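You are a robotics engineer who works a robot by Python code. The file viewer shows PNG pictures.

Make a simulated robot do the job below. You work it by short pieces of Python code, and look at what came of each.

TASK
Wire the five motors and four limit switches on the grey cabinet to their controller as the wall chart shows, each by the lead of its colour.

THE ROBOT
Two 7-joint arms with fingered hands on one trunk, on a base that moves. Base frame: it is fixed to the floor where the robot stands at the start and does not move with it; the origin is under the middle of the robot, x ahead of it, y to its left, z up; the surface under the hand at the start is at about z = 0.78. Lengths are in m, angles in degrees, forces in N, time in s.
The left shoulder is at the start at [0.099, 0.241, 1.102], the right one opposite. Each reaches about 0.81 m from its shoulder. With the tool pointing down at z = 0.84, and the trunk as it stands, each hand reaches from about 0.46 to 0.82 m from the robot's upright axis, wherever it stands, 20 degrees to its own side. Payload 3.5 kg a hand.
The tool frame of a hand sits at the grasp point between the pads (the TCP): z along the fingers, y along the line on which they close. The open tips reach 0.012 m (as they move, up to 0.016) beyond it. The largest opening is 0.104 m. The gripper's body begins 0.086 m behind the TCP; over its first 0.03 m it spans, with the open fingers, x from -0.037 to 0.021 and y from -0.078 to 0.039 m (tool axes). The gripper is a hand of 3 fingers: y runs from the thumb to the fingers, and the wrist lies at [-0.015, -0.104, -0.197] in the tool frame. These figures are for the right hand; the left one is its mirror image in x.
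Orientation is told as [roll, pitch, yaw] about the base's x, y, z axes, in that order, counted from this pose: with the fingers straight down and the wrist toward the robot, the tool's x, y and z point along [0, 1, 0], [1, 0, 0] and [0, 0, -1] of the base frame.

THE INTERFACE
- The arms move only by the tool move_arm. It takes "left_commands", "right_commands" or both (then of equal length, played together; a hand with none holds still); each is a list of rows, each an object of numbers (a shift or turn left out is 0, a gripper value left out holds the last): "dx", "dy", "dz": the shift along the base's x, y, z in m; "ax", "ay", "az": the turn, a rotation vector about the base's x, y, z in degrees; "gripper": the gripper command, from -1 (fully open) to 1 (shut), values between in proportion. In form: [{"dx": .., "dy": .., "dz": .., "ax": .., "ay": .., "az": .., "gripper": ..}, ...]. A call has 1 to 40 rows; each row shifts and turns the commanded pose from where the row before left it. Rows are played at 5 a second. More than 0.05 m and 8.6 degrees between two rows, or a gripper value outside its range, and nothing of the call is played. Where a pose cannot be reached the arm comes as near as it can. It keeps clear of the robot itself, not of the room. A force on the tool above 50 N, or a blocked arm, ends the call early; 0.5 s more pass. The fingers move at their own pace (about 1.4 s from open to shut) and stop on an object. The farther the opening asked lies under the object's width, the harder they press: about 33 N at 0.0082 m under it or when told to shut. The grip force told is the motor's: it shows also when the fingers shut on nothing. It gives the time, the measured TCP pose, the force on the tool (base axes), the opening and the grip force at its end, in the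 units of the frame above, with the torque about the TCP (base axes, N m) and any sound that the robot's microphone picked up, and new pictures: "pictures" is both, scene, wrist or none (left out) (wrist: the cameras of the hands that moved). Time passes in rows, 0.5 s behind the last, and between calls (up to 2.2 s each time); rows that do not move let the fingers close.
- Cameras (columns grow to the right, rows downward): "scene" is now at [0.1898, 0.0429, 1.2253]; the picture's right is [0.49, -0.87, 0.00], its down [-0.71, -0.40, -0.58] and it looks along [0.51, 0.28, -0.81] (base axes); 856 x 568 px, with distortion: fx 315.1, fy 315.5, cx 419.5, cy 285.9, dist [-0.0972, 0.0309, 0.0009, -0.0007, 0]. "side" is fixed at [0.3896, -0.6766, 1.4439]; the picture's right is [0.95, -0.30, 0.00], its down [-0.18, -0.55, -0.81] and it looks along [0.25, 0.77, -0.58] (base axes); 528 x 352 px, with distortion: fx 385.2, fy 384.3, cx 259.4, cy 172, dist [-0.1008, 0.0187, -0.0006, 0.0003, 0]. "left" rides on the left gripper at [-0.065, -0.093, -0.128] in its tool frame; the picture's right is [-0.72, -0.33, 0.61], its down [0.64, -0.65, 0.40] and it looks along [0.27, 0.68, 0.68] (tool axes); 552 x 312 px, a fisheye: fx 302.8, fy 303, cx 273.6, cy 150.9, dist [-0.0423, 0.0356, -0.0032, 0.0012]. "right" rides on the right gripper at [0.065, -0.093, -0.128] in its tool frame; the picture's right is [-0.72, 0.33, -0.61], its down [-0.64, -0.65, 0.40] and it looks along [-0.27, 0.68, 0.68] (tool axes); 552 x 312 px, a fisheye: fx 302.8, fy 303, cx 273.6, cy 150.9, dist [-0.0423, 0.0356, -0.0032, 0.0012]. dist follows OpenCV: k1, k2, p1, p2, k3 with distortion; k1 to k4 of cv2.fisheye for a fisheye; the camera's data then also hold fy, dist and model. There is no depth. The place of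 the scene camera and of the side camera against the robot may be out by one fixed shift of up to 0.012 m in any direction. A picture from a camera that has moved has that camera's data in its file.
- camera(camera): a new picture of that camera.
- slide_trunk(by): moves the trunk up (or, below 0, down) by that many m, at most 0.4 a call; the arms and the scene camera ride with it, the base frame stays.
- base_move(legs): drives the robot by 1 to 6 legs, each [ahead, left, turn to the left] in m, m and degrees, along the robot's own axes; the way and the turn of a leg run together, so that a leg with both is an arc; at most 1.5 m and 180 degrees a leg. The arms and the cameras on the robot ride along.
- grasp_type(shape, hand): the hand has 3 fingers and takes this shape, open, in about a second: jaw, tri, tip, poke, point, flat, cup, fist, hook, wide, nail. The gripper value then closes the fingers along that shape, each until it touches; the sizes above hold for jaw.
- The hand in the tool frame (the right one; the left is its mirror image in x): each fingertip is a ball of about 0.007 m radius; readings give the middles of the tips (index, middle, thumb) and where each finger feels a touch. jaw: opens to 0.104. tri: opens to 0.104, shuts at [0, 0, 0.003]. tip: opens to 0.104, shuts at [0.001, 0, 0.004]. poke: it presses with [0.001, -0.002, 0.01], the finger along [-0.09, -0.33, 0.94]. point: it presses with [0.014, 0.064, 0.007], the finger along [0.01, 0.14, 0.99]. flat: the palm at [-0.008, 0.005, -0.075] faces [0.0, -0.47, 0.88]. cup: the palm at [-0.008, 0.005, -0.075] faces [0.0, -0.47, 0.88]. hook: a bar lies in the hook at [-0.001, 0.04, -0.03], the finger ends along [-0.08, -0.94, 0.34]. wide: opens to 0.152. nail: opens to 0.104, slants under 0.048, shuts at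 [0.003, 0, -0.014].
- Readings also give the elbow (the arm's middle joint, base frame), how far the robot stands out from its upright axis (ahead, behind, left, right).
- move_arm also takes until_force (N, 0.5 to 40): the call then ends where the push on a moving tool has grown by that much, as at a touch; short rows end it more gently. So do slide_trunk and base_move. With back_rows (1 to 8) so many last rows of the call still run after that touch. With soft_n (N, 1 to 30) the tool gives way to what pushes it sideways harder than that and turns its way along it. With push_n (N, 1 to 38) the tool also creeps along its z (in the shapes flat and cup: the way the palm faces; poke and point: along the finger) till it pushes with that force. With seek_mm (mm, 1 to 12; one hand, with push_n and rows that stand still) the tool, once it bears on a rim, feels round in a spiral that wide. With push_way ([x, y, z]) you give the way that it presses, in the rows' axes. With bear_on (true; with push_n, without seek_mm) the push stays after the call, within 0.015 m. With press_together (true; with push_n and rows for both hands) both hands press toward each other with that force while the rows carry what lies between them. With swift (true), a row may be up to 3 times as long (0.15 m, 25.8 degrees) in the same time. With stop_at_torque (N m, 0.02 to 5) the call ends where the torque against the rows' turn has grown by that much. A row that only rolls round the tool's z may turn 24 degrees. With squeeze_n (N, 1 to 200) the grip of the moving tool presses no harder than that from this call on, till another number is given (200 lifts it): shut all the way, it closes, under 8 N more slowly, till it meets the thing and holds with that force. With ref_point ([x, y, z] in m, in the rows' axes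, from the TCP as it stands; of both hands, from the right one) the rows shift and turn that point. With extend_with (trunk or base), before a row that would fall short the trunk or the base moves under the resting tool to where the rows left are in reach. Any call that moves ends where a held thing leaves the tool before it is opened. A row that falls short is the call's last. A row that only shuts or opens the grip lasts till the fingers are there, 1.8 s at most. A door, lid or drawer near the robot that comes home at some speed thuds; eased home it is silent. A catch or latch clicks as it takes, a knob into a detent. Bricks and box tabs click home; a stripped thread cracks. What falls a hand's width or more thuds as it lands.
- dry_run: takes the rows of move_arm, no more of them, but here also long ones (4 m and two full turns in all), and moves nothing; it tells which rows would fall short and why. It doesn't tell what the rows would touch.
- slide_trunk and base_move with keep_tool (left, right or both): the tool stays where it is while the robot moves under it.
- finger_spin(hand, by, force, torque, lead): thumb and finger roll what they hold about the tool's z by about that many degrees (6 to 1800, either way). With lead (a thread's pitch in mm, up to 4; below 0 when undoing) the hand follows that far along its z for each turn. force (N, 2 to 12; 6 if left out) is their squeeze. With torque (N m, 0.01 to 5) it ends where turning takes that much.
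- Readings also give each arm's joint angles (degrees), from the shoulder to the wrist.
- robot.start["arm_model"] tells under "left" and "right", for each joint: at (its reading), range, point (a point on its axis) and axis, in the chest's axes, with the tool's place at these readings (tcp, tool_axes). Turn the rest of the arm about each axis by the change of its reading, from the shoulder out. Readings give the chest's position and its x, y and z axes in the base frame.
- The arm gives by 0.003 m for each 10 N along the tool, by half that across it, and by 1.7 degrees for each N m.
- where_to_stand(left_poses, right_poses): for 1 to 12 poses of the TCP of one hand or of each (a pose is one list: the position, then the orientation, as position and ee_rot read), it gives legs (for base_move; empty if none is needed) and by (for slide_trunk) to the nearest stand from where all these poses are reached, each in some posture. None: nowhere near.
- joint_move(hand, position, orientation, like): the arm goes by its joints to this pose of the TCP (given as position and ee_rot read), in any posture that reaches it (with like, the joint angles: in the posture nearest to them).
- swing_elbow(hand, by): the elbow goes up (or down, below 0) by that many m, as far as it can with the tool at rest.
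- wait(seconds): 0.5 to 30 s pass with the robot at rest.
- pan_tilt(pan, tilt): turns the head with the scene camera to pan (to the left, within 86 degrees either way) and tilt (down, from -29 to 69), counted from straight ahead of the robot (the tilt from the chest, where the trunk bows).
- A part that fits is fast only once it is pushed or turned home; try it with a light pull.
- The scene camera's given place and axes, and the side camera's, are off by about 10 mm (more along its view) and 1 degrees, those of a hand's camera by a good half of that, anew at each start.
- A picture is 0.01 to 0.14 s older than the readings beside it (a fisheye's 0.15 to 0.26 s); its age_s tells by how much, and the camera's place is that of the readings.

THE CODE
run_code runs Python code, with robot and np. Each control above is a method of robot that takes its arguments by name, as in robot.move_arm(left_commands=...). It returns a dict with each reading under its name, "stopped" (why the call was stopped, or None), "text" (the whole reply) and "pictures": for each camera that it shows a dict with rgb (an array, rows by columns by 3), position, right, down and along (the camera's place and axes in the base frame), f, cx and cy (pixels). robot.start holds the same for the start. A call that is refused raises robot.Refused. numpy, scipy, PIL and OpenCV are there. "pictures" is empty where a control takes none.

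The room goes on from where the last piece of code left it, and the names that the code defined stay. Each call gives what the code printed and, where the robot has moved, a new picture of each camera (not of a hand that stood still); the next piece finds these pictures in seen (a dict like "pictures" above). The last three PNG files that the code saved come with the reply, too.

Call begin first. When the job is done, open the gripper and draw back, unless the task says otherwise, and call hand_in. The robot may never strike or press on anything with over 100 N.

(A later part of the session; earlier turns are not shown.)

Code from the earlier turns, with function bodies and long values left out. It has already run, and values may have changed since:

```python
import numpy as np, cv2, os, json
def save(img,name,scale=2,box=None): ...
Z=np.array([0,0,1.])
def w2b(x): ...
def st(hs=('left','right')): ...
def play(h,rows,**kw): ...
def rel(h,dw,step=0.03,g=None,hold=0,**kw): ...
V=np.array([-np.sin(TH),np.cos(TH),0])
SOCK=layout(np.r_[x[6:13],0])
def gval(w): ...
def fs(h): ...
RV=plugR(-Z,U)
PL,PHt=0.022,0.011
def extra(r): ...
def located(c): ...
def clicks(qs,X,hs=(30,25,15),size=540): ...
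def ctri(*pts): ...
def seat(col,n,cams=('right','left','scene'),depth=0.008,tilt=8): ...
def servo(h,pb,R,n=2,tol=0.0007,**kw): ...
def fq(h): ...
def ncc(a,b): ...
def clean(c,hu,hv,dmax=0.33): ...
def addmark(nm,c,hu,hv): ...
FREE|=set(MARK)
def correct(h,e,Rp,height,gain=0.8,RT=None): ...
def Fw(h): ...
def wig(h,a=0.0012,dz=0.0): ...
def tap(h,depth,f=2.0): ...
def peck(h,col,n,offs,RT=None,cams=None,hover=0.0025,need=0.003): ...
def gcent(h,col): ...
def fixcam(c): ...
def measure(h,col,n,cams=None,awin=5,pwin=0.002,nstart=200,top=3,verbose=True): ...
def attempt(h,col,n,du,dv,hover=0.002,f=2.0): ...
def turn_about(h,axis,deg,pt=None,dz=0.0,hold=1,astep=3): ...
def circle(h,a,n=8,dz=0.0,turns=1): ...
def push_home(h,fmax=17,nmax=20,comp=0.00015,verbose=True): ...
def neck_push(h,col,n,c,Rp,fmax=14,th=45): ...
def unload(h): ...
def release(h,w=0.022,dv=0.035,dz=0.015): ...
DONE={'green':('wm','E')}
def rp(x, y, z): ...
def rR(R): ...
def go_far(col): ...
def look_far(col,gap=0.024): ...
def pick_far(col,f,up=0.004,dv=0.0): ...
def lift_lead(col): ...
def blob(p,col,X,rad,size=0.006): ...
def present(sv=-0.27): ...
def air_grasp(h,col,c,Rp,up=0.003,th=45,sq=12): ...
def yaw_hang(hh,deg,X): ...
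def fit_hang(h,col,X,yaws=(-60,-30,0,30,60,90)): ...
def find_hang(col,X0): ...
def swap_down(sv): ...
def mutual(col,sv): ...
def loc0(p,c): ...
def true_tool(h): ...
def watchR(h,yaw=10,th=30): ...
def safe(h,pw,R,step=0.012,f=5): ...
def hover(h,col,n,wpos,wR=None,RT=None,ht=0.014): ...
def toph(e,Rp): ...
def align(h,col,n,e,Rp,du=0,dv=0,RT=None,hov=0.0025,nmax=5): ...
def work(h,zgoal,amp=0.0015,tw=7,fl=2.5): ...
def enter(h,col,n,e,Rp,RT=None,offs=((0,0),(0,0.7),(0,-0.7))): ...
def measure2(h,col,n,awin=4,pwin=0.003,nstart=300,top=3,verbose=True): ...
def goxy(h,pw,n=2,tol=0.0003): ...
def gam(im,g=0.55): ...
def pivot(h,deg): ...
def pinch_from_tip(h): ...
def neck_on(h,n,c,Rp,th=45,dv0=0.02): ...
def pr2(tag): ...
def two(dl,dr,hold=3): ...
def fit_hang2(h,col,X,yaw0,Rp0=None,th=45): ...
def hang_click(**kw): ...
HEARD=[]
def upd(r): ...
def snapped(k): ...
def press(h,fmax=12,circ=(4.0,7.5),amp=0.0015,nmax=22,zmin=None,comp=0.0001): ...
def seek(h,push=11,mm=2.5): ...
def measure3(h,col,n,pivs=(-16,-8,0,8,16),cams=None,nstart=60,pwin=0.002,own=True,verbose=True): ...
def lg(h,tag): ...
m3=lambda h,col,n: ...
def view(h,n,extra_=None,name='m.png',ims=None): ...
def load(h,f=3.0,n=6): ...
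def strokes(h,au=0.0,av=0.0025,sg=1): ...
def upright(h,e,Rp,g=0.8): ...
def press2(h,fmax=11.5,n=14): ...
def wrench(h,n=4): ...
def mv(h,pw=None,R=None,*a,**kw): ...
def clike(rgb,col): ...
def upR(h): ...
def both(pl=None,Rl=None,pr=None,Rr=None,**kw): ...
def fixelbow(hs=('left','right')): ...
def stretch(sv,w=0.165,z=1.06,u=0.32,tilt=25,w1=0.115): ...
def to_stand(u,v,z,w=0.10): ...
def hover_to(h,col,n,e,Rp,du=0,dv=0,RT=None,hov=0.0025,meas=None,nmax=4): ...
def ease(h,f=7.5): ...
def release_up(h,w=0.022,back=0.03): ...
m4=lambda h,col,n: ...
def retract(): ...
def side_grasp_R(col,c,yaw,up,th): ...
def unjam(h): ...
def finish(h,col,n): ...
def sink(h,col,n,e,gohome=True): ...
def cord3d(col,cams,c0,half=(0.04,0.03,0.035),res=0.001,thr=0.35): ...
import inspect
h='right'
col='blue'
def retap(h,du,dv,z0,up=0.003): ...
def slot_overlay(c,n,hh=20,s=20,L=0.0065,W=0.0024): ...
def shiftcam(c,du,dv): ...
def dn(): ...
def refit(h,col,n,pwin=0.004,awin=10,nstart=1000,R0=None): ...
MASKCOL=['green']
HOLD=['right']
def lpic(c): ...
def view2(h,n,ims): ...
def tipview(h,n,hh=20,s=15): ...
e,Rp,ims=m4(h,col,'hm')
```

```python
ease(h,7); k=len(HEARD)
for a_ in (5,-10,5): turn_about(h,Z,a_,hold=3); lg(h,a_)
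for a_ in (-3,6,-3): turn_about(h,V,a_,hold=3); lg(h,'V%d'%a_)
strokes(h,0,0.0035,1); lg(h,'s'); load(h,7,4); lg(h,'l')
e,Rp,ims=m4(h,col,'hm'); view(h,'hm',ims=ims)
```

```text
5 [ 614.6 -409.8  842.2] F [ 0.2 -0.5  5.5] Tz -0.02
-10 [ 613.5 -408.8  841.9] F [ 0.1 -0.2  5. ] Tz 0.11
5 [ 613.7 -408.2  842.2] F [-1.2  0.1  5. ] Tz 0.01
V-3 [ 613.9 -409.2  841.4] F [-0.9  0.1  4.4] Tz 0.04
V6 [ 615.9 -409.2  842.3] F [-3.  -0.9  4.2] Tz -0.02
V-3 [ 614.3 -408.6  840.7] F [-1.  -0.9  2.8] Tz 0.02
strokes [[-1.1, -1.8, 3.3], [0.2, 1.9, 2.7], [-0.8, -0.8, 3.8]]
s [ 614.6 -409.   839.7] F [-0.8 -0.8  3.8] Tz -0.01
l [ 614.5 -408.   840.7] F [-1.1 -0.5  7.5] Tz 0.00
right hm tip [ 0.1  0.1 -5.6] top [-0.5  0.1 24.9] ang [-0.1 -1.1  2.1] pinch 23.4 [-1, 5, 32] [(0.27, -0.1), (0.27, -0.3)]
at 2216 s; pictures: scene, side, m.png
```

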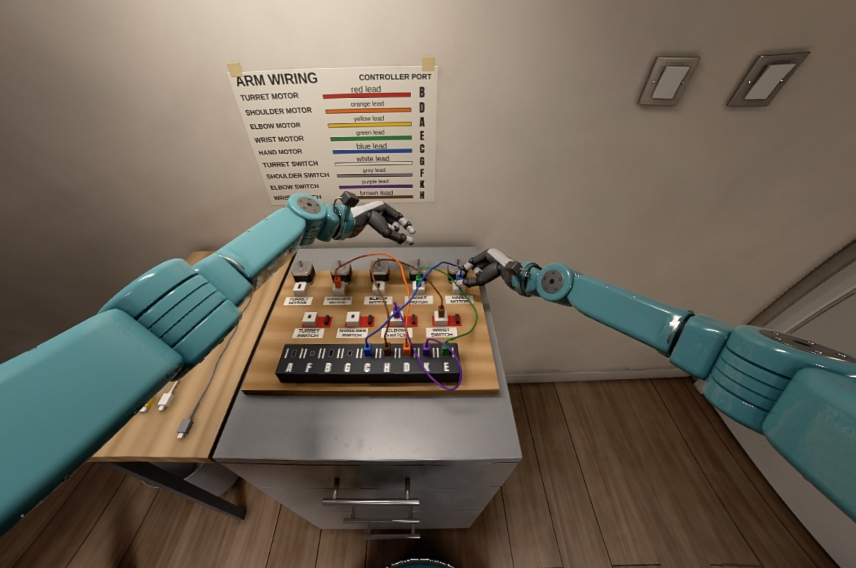

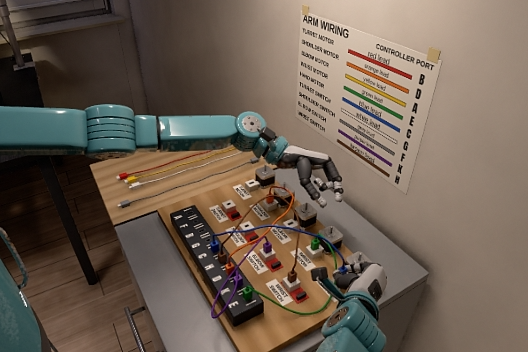

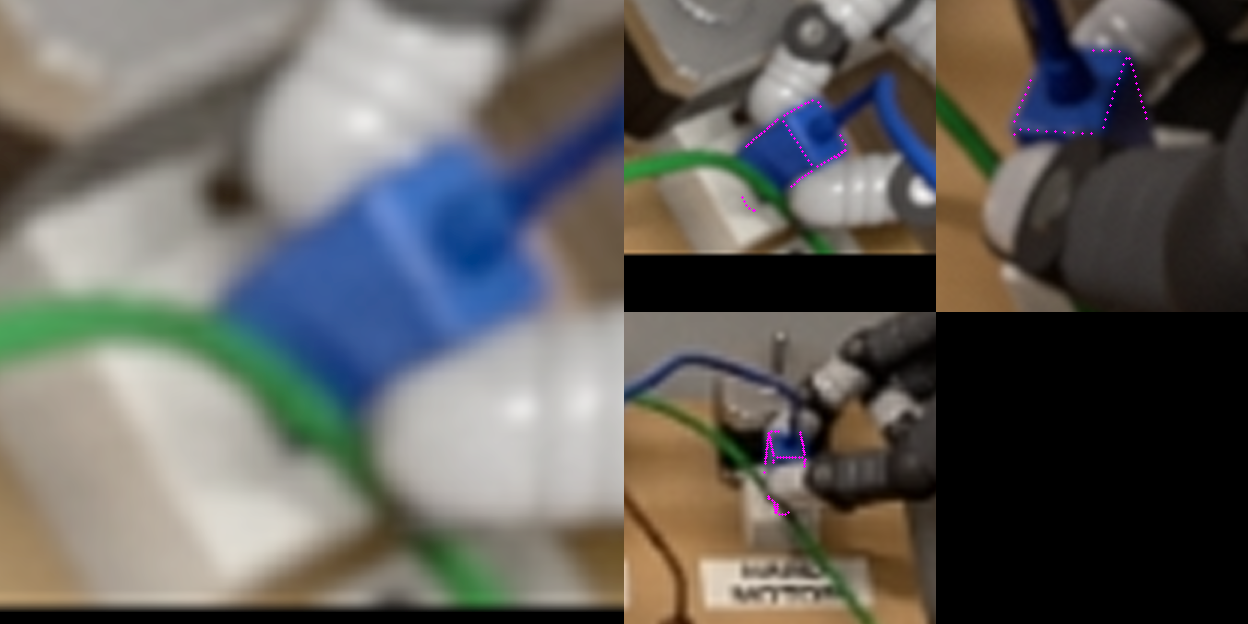

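```python
wrench(h,2); sn=press2(h,fmax=12); print(sn); wrench(h,2); fs(h)
e,Rp,ims=m4(h,col,'hm'); view(h,'hm',ims=ims)
```

```text
F [-1.  -0.3  7.5] T [ 0.019 -0.03  -0.005] load at (u,v) mm [7. 3.]
press [(0.0, 7.5), (1.2, 9.5), (1.2, 9.8), (1.6, 12.8)] [-2.1  0.1 12.8]
False
F [-2.1 -0.6 12.9] T [-0.009 -0.08   0.01 ] load at (u,v) mm [9. 0.]
right p [ 0.6135 -0.4078  0.8391] F [-1.9 -0.3 13. ] gap 0.0102 grip 11.7 tips [0.0035, 0.0123, 0.0037] [0.0019, -0.0121, 0.003] touch [[0.0012, 0.0085, 0.0029], None, [0.0016, -0.0069, 0.0027]]
right hm tip [ 0.2 -0.  -5.7] top [-0.5  0.1 24.8] ang [-0.3 -1.2  2. ] pinch 22.5 [-1, 5, 32] [(0.266, -0.3), (0.262, -0.2)]
at 2222 s; pictures: scene, side, m.png
```

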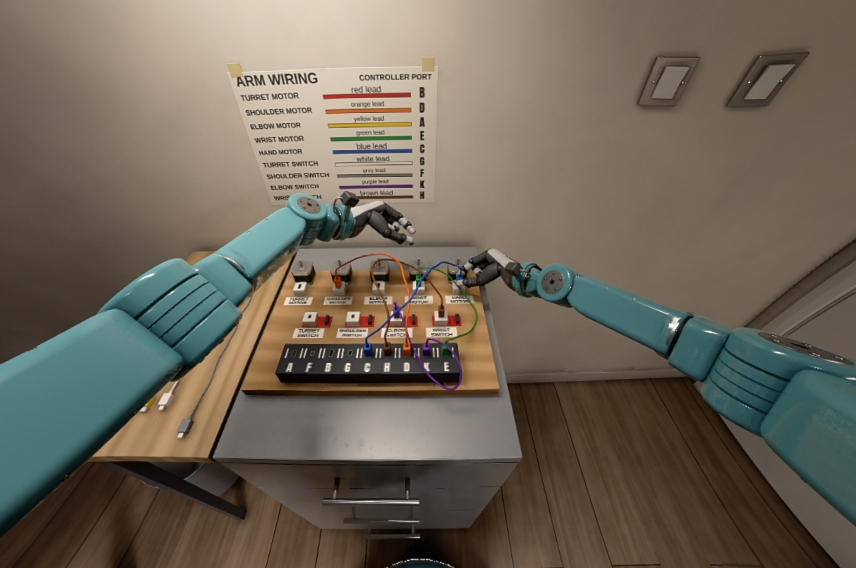

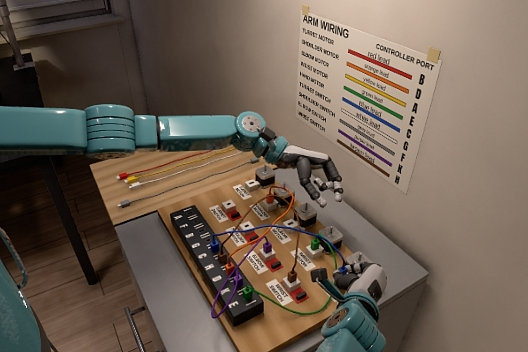

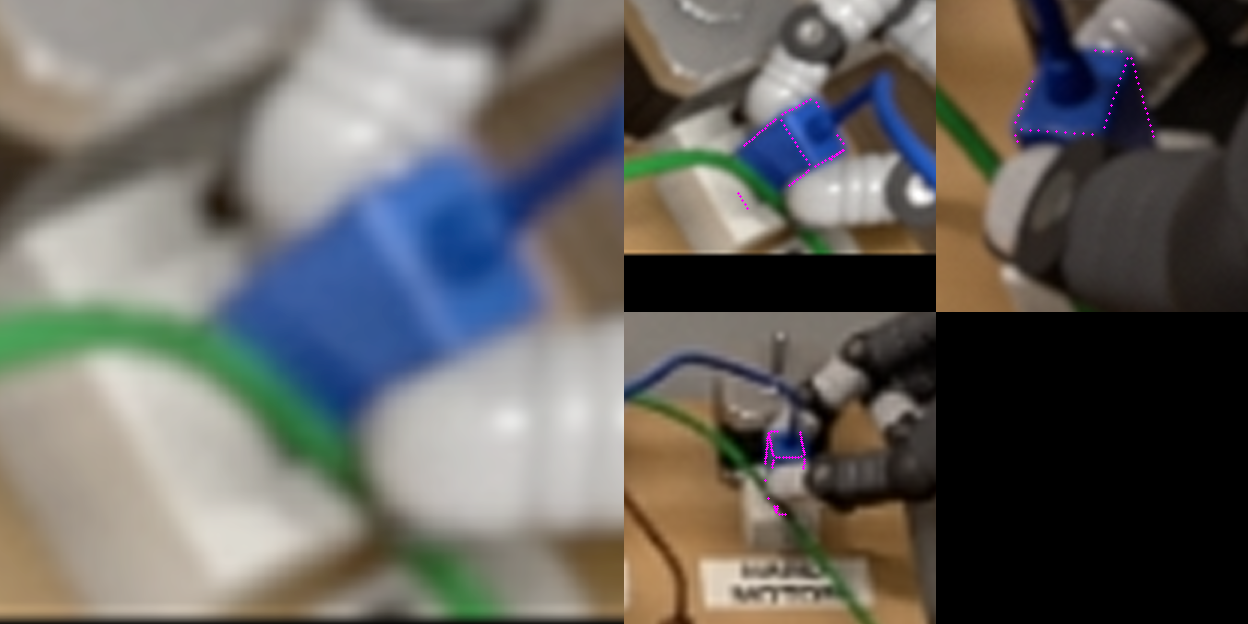

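```python
unload(h); play(h,[{'gripper':gval(0.019)},{'dx':0.}])
r=rel(h,(0,-0.025,0.014),step=0.005,until_force=4); print(r['stopped']); rel(h,(0,0,0),hold=2)
HOLD[:]=[]
c,Rp,ims=seat(col,'hm',depth=0.0055); save(np.hstack(ims),'m.png',1)
```

```text
None
blue hm top mm [-1.6 -0.6 26.4] ang [ 0.5 -5.5  8.9] score [0.099, 0.099, 0.096]
at 2229 s; pictures: scene, right, side, m.png
```

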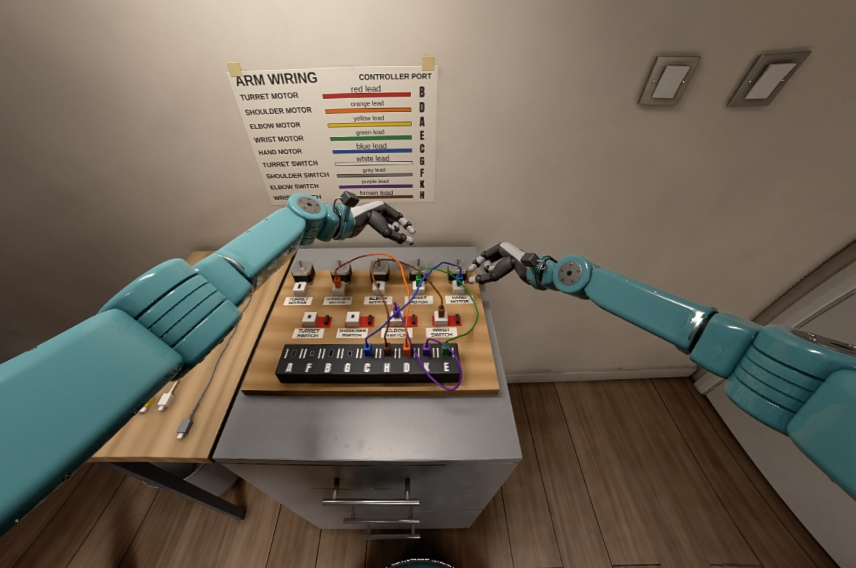

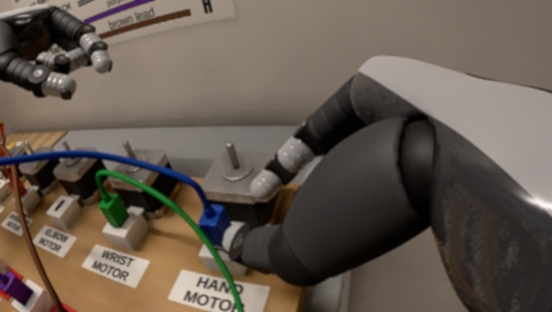

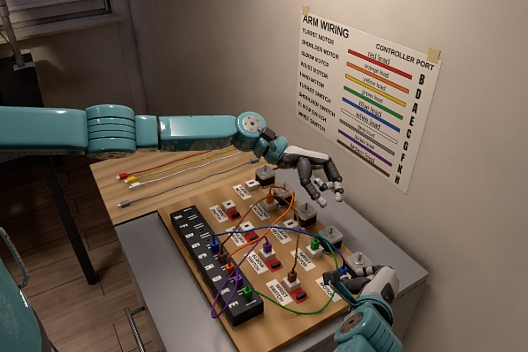

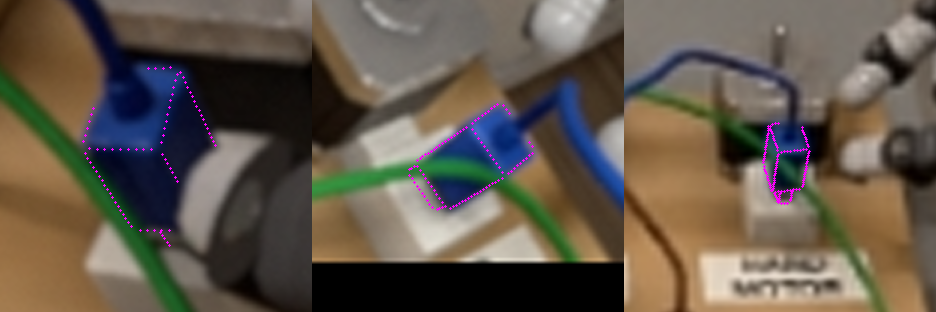

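```python
c=w2b(SOCK['hm']+[-0.0008,-0.0004,0.0252-PL/2]); Rp=RV.copy()
sn=neck_push(h,col,'hm',c,Rp,fmax=15,th=48); print('snap',sn); view(h,'hm')
```

```text
right p [ 0.6141 -0.408   0.8608] F [-0.1 -0.   3.4] gap 0.0 grip 8.1 tips [0.0055, 0.0044, 0.0045] [0.0026, -0.0056, 0.0044] touch None
[ 0.6142 -0.4072  0.8609] F [-0.2 -0.2  3.6] gap 0.0 grip 8.2 x 0.0046 0.0022 
  >> heard: snap
push [3.5, 6.1, 7.5, 7.3, 8.7, 10.0, 11.1, 12.0, 11.9, ['heard: snap']]
[ 0.615  -0.4058  0.8561] F [ 0.1 -0.1 11.9] gap 0.0 grip 4.8 x 0.0013 -0.0002 ['heard: snap']
snap True
at 2246 s; pictures: scene, right, side, m.png
```

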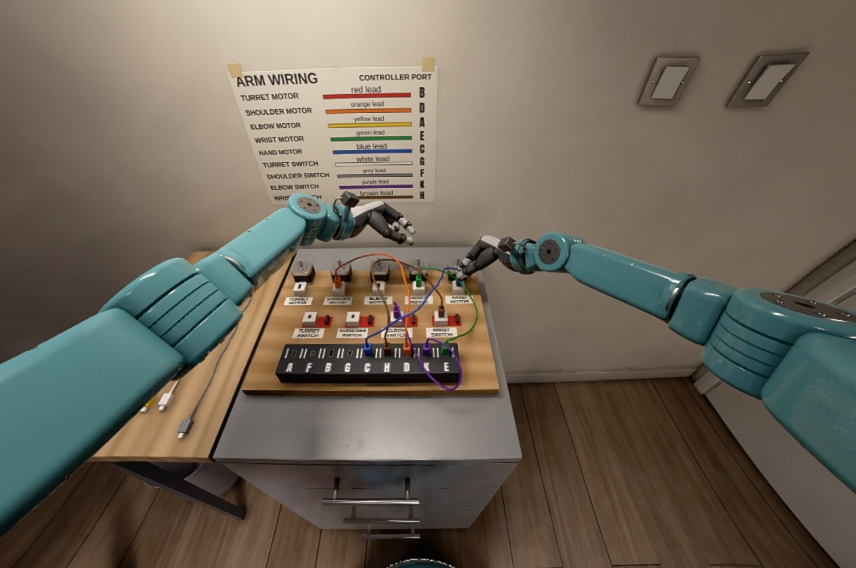

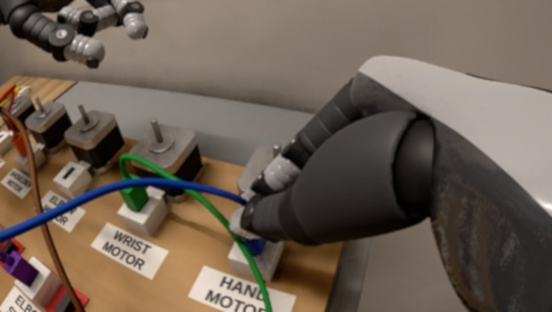

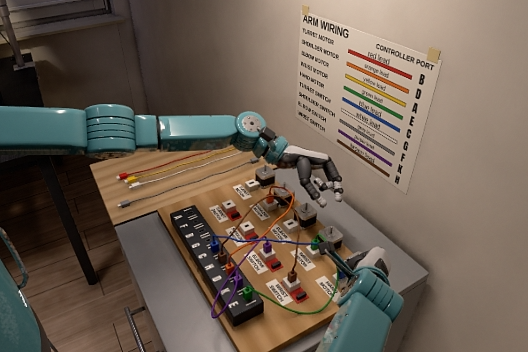

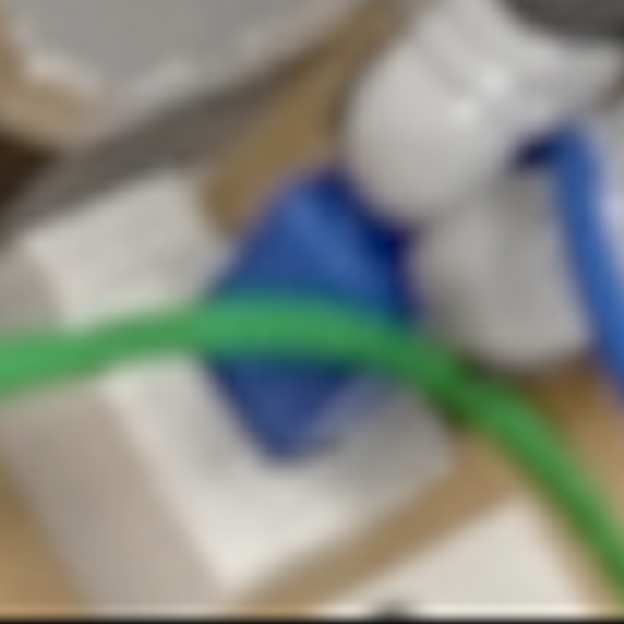

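```python
release(h); FREE.discard('hm'); DONE['blue']=('hm','C'); MASKCOL[:]=[]
c,Rp,ims=seat(col,'hm'); save(np.hstack(ims),'m.png',1)
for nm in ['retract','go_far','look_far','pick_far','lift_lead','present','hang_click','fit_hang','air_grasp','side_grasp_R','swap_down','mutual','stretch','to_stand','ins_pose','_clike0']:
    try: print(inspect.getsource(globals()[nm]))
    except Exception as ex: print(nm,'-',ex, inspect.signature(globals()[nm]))
```

```text
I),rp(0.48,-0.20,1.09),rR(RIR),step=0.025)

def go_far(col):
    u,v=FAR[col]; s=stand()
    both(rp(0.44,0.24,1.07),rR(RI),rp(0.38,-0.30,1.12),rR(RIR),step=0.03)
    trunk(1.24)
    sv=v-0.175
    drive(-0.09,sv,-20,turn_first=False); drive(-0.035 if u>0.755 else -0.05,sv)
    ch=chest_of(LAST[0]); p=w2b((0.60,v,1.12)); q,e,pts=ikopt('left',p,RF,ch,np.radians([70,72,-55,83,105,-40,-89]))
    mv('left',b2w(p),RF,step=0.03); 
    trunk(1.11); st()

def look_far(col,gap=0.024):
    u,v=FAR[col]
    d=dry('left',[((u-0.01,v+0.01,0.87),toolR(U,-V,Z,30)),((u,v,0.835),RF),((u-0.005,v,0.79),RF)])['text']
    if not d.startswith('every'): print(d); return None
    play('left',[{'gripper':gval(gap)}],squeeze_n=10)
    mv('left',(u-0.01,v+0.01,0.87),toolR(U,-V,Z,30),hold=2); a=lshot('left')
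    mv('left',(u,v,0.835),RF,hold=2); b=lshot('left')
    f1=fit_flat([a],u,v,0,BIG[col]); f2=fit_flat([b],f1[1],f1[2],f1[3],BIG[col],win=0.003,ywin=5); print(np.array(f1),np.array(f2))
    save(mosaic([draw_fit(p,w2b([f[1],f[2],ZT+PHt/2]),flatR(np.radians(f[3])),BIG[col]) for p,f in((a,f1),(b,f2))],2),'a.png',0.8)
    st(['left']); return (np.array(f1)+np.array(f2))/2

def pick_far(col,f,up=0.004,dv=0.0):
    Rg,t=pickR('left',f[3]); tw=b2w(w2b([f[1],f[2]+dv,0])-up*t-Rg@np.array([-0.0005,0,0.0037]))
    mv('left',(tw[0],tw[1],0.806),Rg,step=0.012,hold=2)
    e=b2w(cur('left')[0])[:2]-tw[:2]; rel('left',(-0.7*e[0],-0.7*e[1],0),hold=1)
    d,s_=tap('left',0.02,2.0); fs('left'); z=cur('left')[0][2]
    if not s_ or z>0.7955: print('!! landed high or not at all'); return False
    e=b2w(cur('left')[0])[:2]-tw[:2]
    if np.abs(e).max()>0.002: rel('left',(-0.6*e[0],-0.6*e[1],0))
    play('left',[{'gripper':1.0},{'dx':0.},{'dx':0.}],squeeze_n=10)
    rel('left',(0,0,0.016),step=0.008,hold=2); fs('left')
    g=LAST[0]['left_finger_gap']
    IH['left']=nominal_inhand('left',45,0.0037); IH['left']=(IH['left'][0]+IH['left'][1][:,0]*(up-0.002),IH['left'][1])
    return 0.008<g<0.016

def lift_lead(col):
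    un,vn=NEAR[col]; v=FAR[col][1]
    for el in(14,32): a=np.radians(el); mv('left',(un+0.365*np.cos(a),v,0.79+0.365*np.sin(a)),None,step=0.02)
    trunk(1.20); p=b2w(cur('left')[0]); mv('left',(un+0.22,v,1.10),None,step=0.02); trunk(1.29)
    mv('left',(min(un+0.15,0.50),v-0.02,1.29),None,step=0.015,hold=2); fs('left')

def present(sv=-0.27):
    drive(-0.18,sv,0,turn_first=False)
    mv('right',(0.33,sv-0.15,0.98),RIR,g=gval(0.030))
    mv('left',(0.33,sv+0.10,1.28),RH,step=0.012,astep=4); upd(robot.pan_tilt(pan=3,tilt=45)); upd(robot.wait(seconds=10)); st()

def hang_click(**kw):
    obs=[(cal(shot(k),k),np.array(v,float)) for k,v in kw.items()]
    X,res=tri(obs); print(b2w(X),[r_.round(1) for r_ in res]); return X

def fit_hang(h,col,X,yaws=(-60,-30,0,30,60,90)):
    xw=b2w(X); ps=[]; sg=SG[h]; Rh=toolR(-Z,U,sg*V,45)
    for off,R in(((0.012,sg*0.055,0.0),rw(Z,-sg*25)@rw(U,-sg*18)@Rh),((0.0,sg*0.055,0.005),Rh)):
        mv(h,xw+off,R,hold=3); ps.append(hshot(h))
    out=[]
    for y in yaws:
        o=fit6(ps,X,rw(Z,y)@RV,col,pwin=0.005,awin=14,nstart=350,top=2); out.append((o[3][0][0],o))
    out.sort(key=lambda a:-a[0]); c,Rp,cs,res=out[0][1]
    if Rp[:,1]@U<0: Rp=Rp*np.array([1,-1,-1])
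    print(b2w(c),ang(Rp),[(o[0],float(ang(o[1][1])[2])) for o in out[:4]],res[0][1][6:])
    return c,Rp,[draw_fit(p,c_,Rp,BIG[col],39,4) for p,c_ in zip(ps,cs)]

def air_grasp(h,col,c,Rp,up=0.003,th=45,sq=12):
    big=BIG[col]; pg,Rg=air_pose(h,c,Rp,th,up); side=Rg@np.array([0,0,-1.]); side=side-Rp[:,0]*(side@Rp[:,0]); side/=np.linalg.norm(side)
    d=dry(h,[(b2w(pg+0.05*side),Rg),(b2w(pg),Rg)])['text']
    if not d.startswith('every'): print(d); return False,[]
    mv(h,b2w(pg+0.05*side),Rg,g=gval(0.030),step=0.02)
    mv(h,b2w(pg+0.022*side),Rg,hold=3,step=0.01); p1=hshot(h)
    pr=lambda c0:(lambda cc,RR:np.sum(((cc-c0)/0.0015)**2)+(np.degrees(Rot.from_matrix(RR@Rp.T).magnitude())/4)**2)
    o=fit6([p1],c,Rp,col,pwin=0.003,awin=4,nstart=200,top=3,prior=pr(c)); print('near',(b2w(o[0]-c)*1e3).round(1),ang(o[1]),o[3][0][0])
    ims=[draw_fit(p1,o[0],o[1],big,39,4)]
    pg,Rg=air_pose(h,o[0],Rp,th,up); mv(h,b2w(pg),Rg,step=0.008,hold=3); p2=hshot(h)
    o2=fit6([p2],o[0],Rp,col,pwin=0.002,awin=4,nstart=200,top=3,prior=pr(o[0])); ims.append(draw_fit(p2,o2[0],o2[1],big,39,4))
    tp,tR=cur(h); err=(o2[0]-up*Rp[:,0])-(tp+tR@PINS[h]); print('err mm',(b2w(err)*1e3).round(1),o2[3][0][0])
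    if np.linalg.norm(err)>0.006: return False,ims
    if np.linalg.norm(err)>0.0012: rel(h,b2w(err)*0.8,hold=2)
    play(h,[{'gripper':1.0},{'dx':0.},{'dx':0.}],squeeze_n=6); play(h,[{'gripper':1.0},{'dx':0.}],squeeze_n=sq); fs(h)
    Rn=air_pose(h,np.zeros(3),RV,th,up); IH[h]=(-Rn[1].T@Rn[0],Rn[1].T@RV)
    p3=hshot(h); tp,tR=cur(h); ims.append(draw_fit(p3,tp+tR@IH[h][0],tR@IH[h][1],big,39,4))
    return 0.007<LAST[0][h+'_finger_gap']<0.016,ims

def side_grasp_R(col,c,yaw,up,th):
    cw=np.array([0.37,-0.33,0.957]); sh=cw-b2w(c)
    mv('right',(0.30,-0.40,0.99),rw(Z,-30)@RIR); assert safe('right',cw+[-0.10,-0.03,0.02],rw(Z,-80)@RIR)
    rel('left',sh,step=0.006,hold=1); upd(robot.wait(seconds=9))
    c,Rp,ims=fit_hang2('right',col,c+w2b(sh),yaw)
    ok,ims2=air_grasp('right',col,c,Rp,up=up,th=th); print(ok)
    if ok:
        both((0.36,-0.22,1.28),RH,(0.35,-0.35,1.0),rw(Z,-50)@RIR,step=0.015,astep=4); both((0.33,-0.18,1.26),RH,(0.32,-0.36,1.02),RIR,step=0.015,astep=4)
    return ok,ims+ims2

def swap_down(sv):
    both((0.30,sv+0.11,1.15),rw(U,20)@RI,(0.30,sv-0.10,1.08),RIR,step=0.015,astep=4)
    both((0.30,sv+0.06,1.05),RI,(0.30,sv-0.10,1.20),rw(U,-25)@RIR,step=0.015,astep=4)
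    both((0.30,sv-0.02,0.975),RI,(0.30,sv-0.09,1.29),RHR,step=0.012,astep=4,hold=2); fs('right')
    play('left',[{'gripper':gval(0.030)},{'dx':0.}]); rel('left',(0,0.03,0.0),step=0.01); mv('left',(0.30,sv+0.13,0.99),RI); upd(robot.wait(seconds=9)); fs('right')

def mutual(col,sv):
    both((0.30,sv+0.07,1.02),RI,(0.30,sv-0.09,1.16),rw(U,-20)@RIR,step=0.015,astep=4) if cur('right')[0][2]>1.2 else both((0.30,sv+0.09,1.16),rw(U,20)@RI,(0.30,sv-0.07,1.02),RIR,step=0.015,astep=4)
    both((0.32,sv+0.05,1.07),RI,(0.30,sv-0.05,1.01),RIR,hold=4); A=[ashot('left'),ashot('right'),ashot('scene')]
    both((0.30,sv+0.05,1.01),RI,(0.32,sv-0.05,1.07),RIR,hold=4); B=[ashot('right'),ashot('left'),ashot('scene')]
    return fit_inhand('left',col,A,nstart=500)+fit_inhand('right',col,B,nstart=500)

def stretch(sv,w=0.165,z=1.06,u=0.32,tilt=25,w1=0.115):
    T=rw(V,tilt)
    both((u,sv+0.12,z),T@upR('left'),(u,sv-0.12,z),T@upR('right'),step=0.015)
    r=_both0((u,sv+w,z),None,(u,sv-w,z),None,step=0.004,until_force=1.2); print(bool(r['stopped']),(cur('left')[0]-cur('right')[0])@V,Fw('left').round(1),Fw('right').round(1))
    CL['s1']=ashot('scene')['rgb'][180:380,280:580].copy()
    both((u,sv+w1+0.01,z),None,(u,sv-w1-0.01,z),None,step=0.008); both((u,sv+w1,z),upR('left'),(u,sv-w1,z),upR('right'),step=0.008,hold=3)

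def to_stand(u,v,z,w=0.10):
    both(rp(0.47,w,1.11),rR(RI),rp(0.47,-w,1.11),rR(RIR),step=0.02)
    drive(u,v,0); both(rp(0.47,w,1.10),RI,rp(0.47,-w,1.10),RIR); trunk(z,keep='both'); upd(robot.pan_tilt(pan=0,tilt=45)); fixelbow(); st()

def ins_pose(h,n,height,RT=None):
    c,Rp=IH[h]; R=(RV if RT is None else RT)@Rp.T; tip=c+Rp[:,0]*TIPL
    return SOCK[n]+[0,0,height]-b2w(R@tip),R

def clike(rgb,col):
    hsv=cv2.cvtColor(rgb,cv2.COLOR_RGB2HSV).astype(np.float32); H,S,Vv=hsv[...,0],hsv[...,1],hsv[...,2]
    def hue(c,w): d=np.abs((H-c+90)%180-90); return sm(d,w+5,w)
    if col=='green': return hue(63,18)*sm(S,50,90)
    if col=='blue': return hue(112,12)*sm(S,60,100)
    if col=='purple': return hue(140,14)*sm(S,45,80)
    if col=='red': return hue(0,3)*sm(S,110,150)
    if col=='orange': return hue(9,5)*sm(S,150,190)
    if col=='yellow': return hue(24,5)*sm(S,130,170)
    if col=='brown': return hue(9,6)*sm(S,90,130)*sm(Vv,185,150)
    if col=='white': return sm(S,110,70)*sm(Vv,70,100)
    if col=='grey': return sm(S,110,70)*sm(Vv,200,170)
at 2257 s; pictures: scene, right, side, m.png
```

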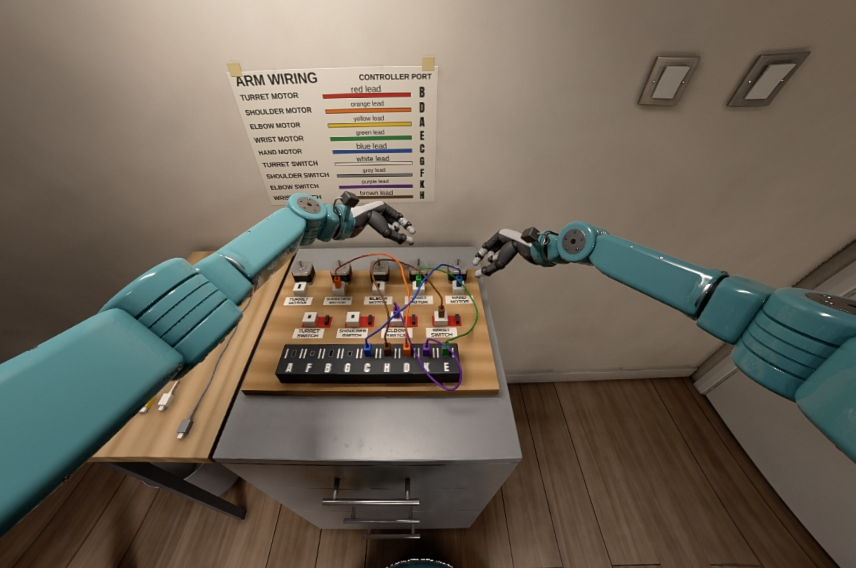

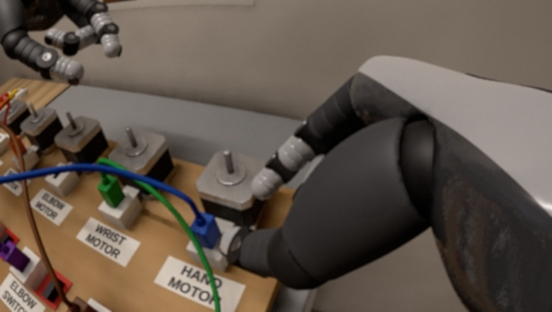

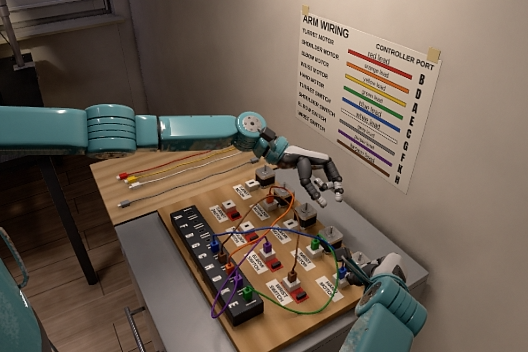

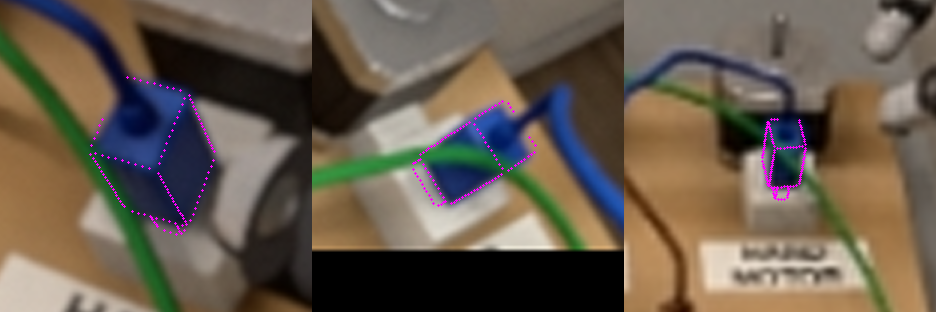

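```python
c,Rp,ims=seat(col,'hm')
rel('right',(0,-0.02,0.06),step=0.012); rel('left',(0,0.02,0.10),step=0.012)
retract(); st()
```

```text
blue hm top mm [-2.5  0.1 23.6] ang [ 0.6 -5.6  5.4] score [0.109, 0.106, 0.094]
left w [ 0.4363 -0.1509  1.0885] rot [-44.9, -0.2, 13.1] F [-0.3 -0.3  0.1] gap 0.0221 grip 0.1 q [83, 68, -63, 123, 79, -49, 74] elb [0.15 0.2  1.15]
right w [ 0.415  -0.508   1.0898] rot [44.7, -0.1, 12.3] F [-0.   0.8  0.9] gap 0.0214 grip 0.0 q [98, 78, -80, 125, 90, -42, 65] elb [ 0.09 -0.84  1.18]
stand [-0.0641 -0.3078 -0.3276  1.1799] t 2270.4
at 2270 s; pictures: scene, right, left, side
```

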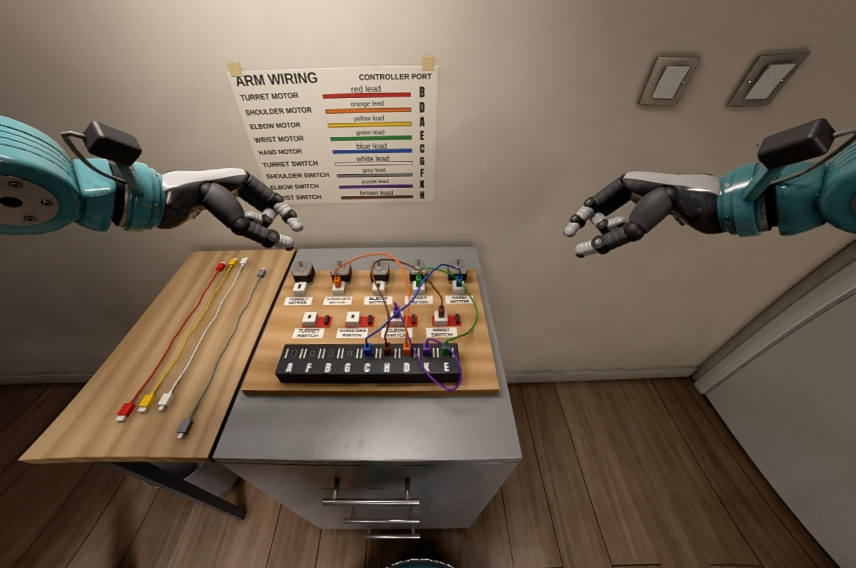

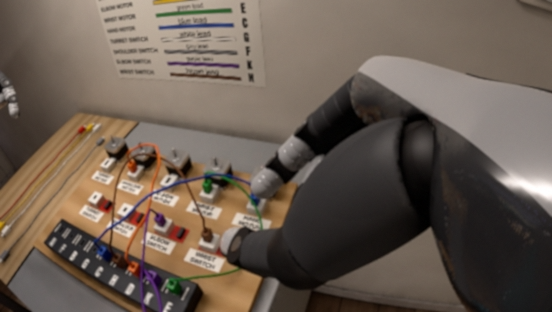

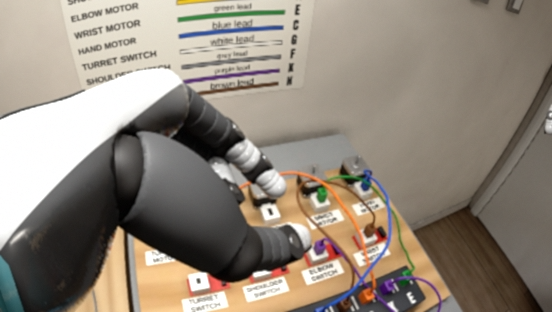

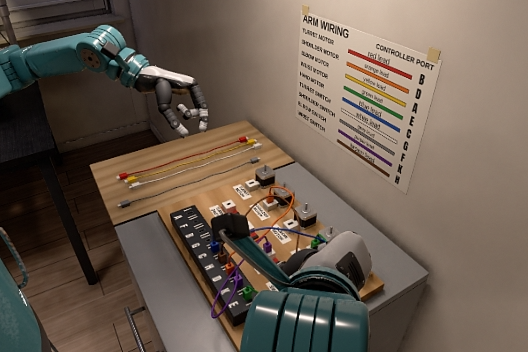

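```python
col='grey'; sv=-0.27
go_far(col); f=look_far(col,0.024); print(f)
```

```text
left w [0.5972 0.0868 0.9906] rot [44.9, 0.0, -77.0] F [-0.5  0.5  0.3] gap 0.0221 grip 0.1 q [41, 84, -18, 115, 90, -46, -59] elb [0.26 0.37 1.09]
right w [ 0.1972 -0.5035  1.0507] rot [45.1, 0.1, -6.4] F [ 0.1 -0.5 -0.4] gap 0.0214 grip 0.0 q [76, 116, -55, 132, 136, -41, 21] elb [-0.23 -0.58  1.17]
stand [ -0.0533  -0.0851 -19.9276   1.1108] t 2283.6
[ 0.3607  0.7011  0.0887 -2.5783] [ 0.3863  0.7047  0.0864 -2.2858]
left w [0.7049 0.0879 0.8352] rot [44.7, 0.0, -76.7] F [-0.3 -0.3  0.3] gap 0.0235 grip 0.1 q [45, 56, -26, 80, 84, -45, -89] elb [0.31 0.29 0.97]
stand [ -0.0532  -0.0852 -19.9276   1.1107] t 2286.9
[ 0.3735  0.7029  0.0875 -2.4321]
at 2287 s; pictures: scene, right, left, side, a.png
```

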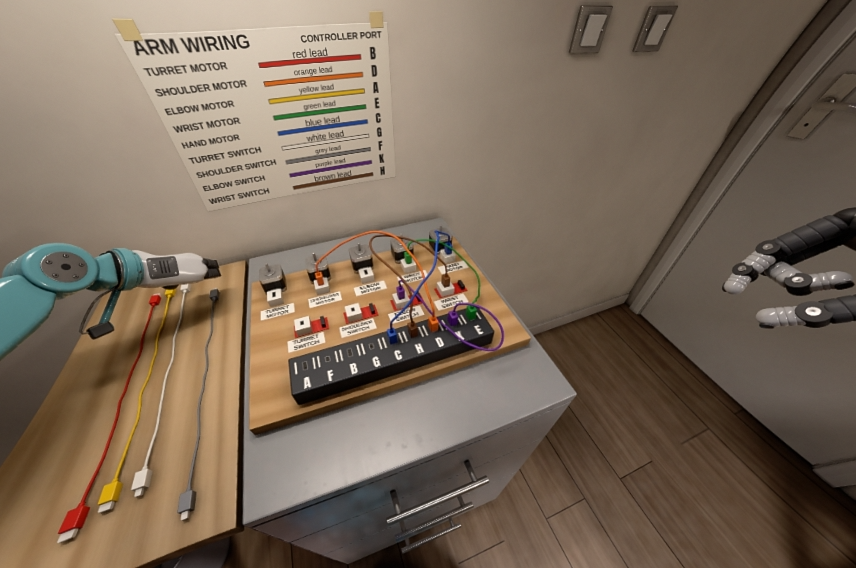

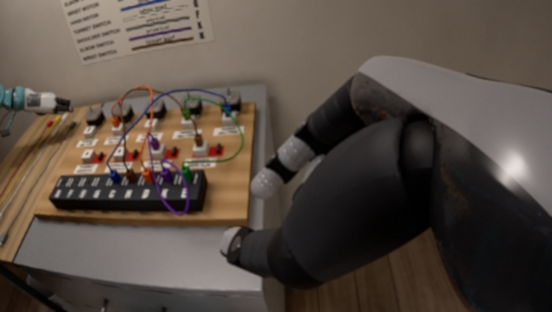

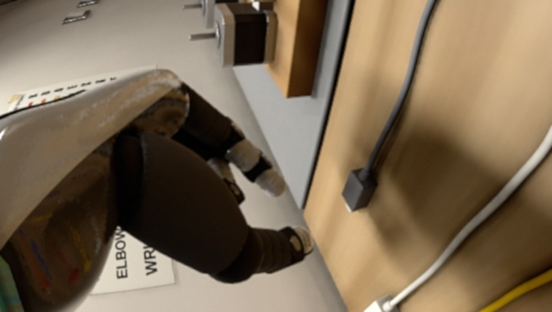

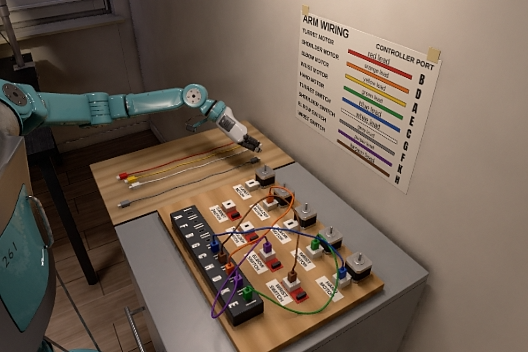

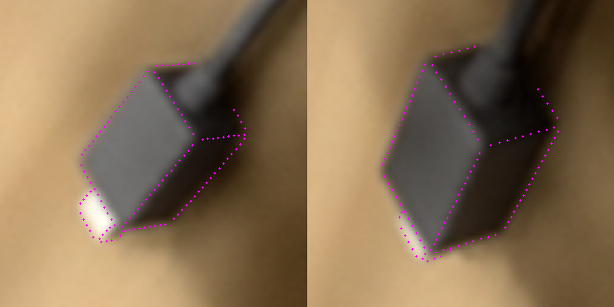

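```python
ok=pick_far(col,f,up=0.004,dv=0); print(ok)
if ok:
    lift_lead(col); present(sv=sv)
```

```text
left p [0.6944 0.0858 0.7918] F [-0.2  0.4  0.3] gap 0.023 grip 0.0 tips [-0.0002, 0.0188, 0.0041] [-0.0001, -0.0197, 0.0033] touch None
left p [0.6962 0.0891 0.8065] F [-0.2 -0.1 -0.2] gap 0.0128 grip 5.1 tips [-0.0006, 0.0112, 0.0038] [0.0003, -0.0146, 0.0031] touch [[-0.0013, 0.006, 0.0045], None, [-0.0006, -0.009, 0.0031]]
True
left p [0.4603 0.0699 1.2918] F [-0.3 -0.3 -0.4] gap 0.0129 grip 4.6 tips [-0.0006, 0.0112, 0.0038] [-0.0005, -0.0152, 0.0016] touch [[-0.0004, 0.006, 0.0042], None, [-0.0003, -0.0088, 0.0024]]
left w [ 0.3302 -0.1691  1.2814] rot [0.2, -0.2, 13.4] F [ 0.8 -0.2 -0.4] gap 0.0129 grip 4.6 q [102, 26, -65, 98, 65, -104, 63] elb [0.14 0.08 1.35]
right w [ 0.3316 -0.4193  0.9807] rot [44.9, -0.2, 13.3] F [-0.5  0.5 -0.1] gap 0.0291 grip 0.1 q [45, 52, -59, 101, 62, -30, 57] elb [ 0.01 -0.73  1.15]
stand [-0.1818 -0.2702 -0.0276  1.2936] t 2327.9
at 2328 s; pictures: scene, right, left, side
```

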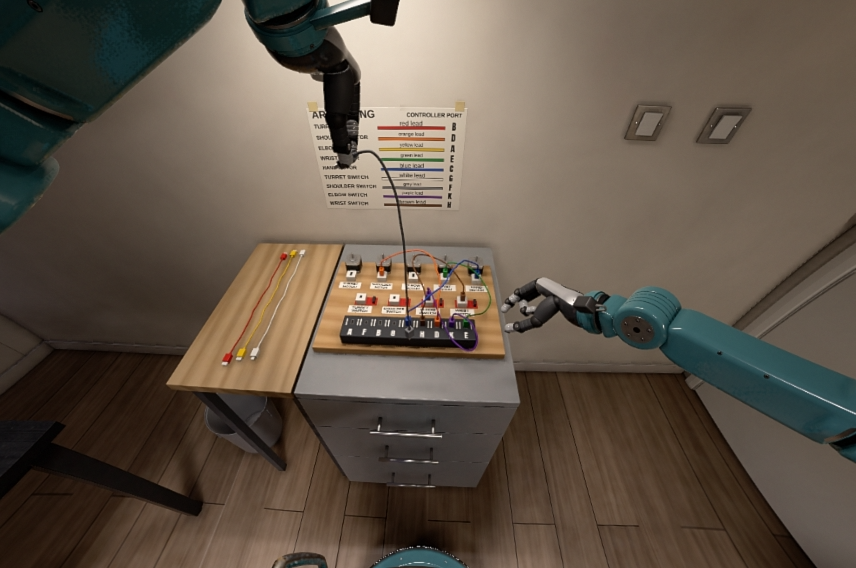

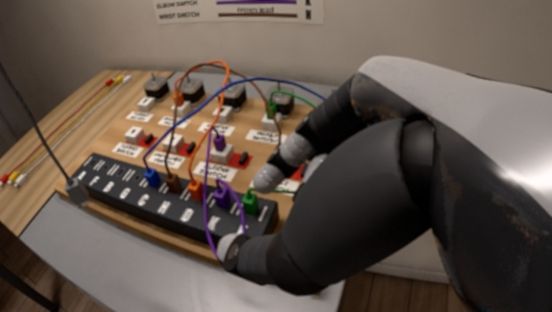

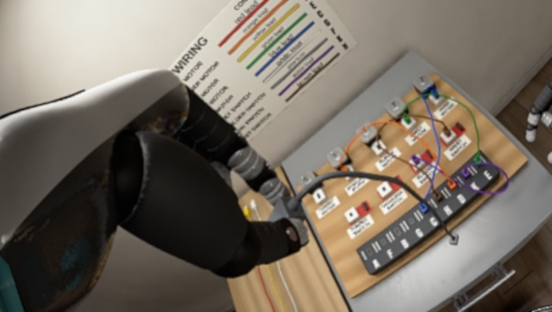

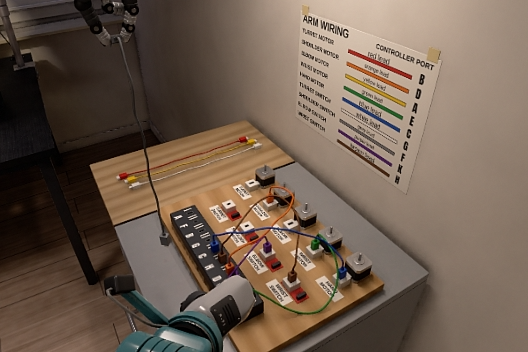

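```python
X=hang_click(right=(77,190),scene=(409,330),left=(453,240))
c,Rp,ims=fit_hang('right',col,X); save(np.hstack(ims),'m.png',1.5)
```

```text
[ 0.3298 -0.2343  0.9324] [array([-0.9, -1. ]), array([0.1, 1.1]), array([-0.4, -1. ])]
[ 0.33   -0.2281  0.9258] [  2.    0.2 -42.7] [(0.27, -42.7), (0.269, -39.3), (0.267, -39.8), (0.218, 47.4)] [0.6 0.7]
at 2332 s; pictures: scene, right, side, m.png
```

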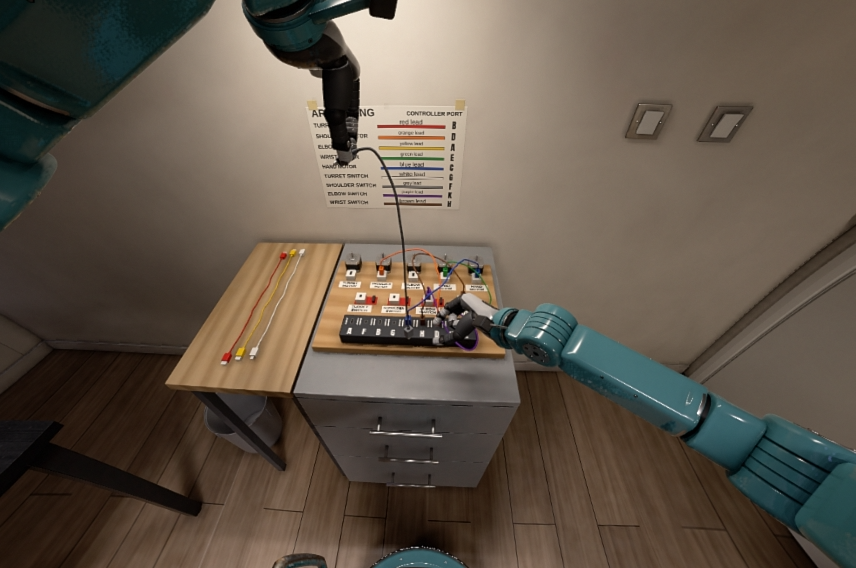

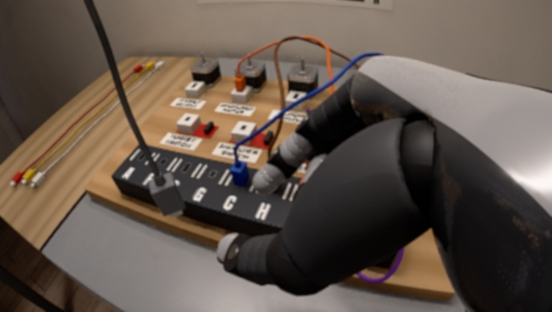

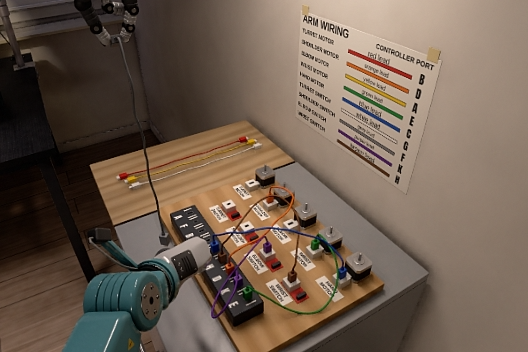

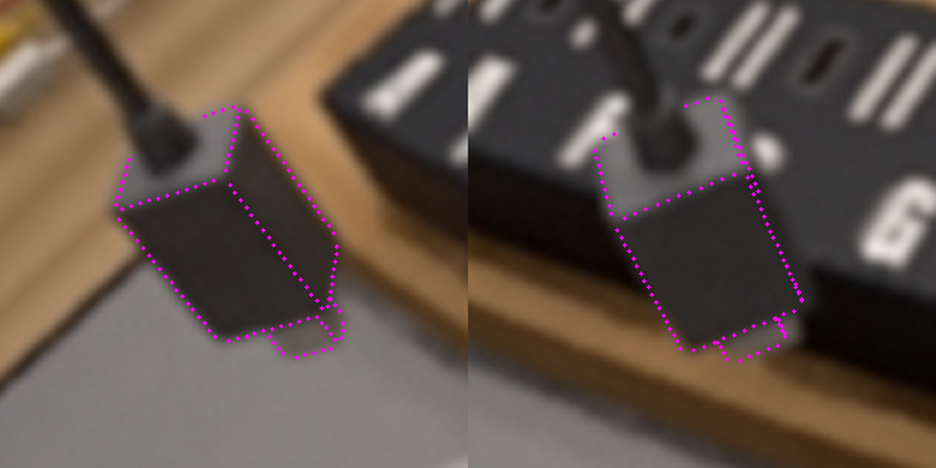

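```python
ok,ims=air_grasp('right',col,c,Rp,up=0.006,th=56); print(ok); save(np.hstack(ims),'m.png',1.2)
if ok: swap_down(sv)
```

```text
near [-1.1 -4.9  1.2] [ -1.2  -0.7 -43. ] 0.193
err mm [-0.2 -1.6  1.7] 0.238
right p [ 0.327  -0.2343  0.9382] F [-0. -0. -0.] gap 0.0059 grip 12.0 tips [0.001, 0.0096, 0.0052] [-0.0004, -0.0159, 0.0035] touch [[0.0006, 0.0055, 0.0052], None, [-0.0004, -0.0096, 0.0026]]
False
at 2340 s; pictures: scene, right, side, m.png
```

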